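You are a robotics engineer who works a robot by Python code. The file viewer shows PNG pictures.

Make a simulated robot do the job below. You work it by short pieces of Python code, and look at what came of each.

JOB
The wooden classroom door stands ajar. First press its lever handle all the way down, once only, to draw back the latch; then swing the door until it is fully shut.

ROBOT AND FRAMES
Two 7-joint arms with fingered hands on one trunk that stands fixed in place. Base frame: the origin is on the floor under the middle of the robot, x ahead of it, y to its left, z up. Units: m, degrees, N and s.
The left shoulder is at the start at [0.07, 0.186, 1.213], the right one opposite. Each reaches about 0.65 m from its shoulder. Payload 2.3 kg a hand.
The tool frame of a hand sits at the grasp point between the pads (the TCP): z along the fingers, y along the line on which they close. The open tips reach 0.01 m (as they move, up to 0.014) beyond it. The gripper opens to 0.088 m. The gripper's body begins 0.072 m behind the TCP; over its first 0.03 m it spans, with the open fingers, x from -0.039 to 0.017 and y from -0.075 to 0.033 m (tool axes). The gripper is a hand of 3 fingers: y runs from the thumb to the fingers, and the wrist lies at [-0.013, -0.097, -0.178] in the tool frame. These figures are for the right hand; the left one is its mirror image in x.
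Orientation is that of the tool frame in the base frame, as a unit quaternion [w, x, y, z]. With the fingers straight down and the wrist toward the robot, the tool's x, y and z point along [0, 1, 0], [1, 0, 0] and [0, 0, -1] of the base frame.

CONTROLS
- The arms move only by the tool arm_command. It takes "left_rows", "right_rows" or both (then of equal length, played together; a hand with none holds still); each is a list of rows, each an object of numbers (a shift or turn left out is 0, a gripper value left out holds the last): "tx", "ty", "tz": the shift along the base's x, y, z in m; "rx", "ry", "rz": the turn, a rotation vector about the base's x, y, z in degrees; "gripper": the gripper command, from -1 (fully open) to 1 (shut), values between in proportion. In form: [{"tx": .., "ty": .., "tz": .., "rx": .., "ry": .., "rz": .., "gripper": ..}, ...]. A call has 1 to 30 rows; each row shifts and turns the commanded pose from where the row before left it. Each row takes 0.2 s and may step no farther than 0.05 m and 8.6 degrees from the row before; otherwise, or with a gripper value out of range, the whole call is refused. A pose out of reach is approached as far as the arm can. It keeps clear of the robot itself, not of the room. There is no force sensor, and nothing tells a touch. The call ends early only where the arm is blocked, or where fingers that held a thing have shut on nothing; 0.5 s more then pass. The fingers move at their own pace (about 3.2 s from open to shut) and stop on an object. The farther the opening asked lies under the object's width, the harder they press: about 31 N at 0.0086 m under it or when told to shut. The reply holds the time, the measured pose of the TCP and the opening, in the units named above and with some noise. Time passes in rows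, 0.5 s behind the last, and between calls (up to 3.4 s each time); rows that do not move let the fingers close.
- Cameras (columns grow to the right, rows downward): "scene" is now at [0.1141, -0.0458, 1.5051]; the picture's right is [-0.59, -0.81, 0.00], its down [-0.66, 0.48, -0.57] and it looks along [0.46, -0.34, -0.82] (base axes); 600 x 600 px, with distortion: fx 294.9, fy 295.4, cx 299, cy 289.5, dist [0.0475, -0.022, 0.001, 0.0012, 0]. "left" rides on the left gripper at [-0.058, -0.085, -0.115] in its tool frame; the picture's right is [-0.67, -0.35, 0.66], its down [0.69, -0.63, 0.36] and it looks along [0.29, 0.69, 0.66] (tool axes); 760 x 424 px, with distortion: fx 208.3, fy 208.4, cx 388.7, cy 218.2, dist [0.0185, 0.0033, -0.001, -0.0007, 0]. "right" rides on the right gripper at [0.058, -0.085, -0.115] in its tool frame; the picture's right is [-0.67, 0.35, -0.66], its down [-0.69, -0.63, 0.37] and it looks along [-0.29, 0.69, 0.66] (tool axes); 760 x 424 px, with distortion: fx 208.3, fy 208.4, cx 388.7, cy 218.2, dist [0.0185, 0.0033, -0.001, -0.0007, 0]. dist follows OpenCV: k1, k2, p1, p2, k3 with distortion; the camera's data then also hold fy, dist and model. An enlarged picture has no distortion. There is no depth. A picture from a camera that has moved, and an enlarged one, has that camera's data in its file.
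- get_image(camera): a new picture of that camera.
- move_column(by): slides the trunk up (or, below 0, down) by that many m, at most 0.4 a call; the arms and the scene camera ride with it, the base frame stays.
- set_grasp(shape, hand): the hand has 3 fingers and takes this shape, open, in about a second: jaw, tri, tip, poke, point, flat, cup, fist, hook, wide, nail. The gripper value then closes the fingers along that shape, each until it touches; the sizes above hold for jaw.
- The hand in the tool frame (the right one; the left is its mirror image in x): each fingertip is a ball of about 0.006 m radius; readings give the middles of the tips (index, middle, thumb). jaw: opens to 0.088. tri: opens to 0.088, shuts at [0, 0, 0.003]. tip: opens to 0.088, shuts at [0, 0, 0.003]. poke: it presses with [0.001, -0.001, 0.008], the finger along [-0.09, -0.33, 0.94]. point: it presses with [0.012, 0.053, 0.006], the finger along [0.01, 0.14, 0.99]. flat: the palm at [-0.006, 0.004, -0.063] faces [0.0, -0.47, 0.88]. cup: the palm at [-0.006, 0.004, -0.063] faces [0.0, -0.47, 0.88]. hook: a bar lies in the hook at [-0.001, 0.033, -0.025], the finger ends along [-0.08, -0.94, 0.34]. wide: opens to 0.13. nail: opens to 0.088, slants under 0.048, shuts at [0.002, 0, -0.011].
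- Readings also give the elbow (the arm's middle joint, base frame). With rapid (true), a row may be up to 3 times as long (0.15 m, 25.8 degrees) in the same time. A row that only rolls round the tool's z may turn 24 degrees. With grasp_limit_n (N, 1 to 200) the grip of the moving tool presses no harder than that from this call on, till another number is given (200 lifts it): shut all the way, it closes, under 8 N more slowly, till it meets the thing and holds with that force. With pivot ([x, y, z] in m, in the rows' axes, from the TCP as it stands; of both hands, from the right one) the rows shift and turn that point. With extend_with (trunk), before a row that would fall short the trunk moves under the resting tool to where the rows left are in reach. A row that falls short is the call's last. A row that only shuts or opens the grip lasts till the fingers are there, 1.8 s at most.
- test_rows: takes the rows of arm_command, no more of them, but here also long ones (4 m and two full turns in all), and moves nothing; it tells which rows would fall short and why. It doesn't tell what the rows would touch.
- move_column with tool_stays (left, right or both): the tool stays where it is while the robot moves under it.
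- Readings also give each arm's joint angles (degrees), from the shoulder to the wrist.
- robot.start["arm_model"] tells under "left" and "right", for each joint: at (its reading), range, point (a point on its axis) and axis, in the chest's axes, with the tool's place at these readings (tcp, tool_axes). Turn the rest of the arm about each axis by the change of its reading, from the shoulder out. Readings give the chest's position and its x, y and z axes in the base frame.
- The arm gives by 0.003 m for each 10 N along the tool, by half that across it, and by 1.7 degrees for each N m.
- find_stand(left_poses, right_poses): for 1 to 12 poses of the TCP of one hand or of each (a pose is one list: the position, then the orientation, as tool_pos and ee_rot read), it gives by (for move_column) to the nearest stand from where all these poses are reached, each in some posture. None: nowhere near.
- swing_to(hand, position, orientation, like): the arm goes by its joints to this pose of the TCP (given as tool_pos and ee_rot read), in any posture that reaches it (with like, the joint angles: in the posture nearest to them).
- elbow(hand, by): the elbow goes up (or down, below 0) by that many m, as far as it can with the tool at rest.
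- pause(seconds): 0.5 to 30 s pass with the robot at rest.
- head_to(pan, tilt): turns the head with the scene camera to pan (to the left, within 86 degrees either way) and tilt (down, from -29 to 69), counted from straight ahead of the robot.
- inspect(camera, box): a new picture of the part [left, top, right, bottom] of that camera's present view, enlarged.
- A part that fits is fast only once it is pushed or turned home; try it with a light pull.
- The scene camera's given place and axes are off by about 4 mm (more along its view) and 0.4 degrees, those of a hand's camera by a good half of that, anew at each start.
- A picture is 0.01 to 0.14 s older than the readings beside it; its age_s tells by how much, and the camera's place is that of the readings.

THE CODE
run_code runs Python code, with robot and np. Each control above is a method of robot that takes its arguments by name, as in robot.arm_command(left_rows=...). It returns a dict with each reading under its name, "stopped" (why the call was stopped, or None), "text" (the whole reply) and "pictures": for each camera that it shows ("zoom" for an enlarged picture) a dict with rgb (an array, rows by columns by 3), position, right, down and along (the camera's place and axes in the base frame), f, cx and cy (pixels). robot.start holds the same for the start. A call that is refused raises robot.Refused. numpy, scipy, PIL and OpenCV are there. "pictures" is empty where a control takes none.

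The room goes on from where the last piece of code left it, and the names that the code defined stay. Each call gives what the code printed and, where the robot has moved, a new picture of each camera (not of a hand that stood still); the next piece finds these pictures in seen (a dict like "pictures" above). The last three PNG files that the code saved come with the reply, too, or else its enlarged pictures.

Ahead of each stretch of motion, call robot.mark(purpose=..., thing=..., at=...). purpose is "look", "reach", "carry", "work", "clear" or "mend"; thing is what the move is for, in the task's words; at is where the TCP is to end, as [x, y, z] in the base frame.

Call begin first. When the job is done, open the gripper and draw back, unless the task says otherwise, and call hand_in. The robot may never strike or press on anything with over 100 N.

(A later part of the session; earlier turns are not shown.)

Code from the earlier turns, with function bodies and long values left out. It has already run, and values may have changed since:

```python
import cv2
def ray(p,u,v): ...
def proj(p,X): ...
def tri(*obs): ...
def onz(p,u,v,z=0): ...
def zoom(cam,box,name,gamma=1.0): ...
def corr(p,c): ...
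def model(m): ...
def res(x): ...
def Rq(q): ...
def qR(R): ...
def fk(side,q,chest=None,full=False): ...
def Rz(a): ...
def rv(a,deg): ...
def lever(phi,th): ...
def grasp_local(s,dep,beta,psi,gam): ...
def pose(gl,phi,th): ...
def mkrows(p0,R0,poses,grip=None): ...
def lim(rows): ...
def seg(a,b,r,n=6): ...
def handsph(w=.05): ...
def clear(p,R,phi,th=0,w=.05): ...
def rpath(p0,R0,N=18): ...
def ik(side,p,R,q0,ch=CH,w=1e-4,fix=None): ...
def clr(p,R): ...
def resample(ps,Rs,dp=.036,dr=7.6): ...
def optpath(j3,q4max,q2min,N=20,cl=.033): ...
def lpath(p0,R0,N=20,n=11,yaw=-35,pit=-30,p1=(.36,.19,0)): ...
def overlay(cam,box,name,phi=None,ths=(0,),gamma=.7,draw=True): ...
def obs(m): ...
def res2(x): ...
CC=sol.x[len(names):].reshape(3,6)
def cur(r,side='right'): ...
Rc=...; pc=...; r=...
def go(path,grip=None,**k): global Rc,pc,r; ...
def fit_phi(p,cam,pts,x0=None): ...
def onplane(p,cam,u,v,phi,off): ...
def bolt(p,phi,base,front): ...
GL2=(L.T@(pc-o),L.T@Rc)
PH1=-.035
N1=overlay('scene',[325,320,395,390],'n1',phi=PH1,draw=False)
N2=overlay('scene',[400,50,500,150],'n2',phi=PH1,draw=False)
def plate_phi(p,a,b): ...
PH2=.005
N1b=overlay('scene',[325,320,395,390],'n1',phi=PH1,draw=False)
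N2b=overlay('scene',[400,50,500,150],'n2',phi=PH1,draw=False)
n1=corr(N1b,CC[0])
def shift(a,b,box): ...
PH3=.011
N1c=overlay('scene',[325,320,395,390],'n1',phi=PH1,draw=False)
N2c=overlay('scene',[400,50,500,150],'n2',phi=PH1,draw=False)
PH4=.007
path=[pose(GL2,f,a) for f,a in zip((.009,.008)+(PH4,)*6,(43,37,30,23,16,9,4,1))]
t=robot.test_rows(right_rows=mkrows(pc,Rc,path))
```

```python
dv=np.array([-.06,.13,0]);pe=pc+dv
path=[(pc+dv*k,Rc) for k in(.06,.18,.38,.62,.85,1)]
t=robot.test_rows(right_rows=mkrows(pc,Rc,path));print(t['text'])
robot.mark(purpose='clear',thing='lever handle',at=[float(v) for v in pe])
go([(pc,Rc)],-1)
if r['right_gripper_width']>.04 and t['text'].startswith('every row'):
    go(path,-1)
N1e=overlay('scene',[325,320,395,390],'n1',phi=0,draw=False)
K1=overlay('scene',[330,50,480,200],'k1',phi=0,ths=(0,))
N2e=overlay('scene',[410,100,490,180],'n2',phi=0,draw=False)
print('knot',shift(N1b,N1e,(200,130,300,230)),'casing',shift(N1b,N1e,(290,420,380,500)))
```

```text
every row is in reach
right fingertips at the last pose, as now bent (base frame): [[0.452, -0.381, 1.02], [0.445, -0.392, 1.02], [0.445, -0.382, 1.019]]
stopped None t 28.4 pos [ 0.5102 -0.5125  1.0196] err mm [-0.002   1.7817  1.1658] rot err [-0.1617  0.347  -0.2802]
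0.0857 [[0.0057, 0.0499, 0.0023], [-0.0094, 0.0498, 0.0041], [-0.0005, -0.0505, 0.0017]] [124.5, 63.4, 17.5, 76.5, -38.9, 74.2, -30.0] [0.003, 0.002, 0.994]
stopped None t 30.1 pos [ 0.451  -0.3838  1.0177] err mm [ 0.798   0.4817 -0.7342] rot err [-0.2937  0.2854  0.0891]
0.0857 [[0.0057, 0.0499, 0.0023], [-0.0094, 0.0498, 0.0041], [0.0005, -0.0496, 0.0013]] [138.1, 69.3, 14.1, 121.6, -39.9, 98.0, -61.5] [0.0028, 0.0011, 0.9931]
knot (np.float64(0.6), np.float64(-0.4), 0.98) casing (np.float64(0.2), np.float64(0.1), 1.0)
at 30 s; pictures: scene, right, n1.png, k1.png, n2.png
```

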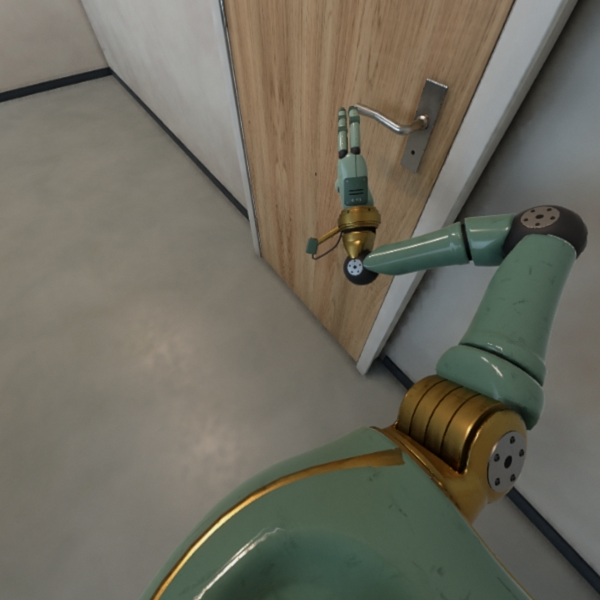

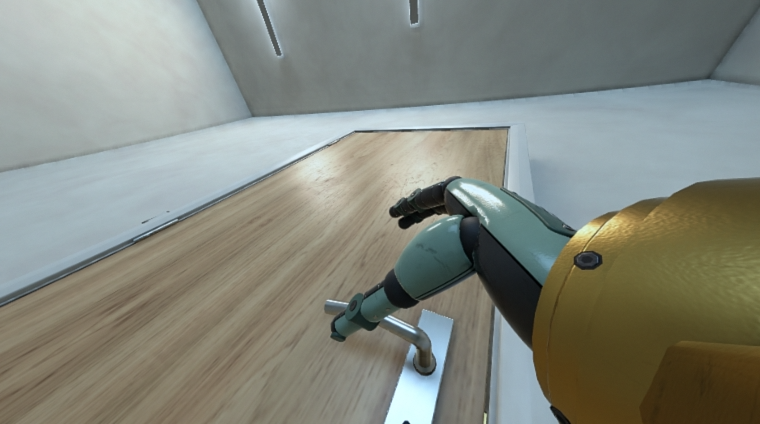

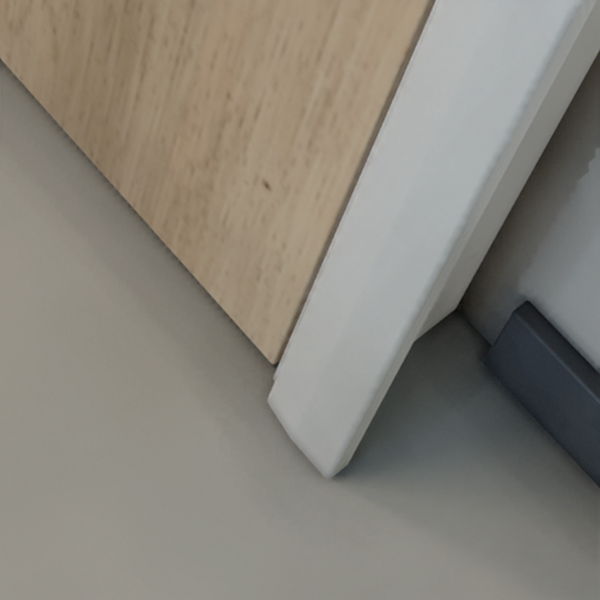

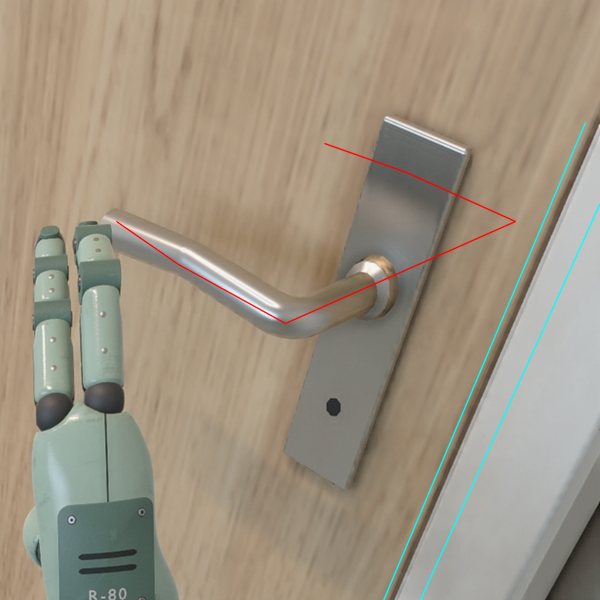

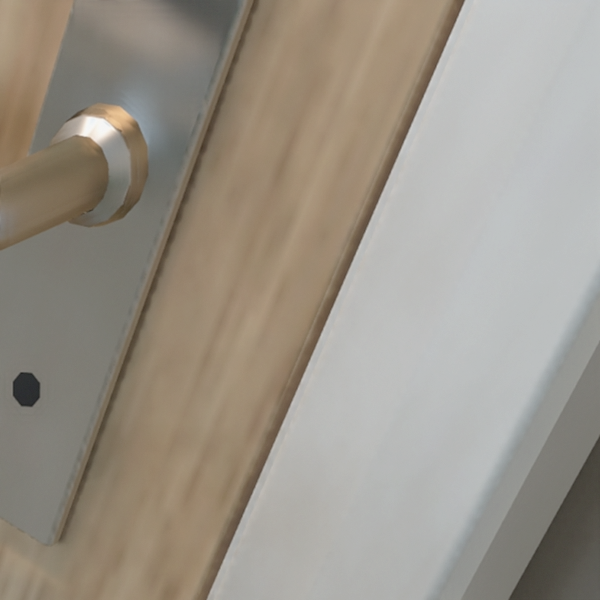

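```python
Q1=zoom('right',[400,340,550,424],'q1',.9)
```

```text
at 30 s; pictures: q1.png
```

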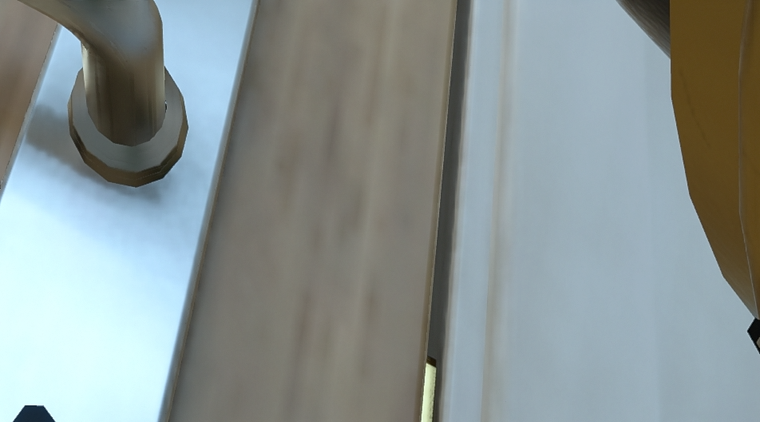

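Request:
hand_in()

```text
Handed in.
```

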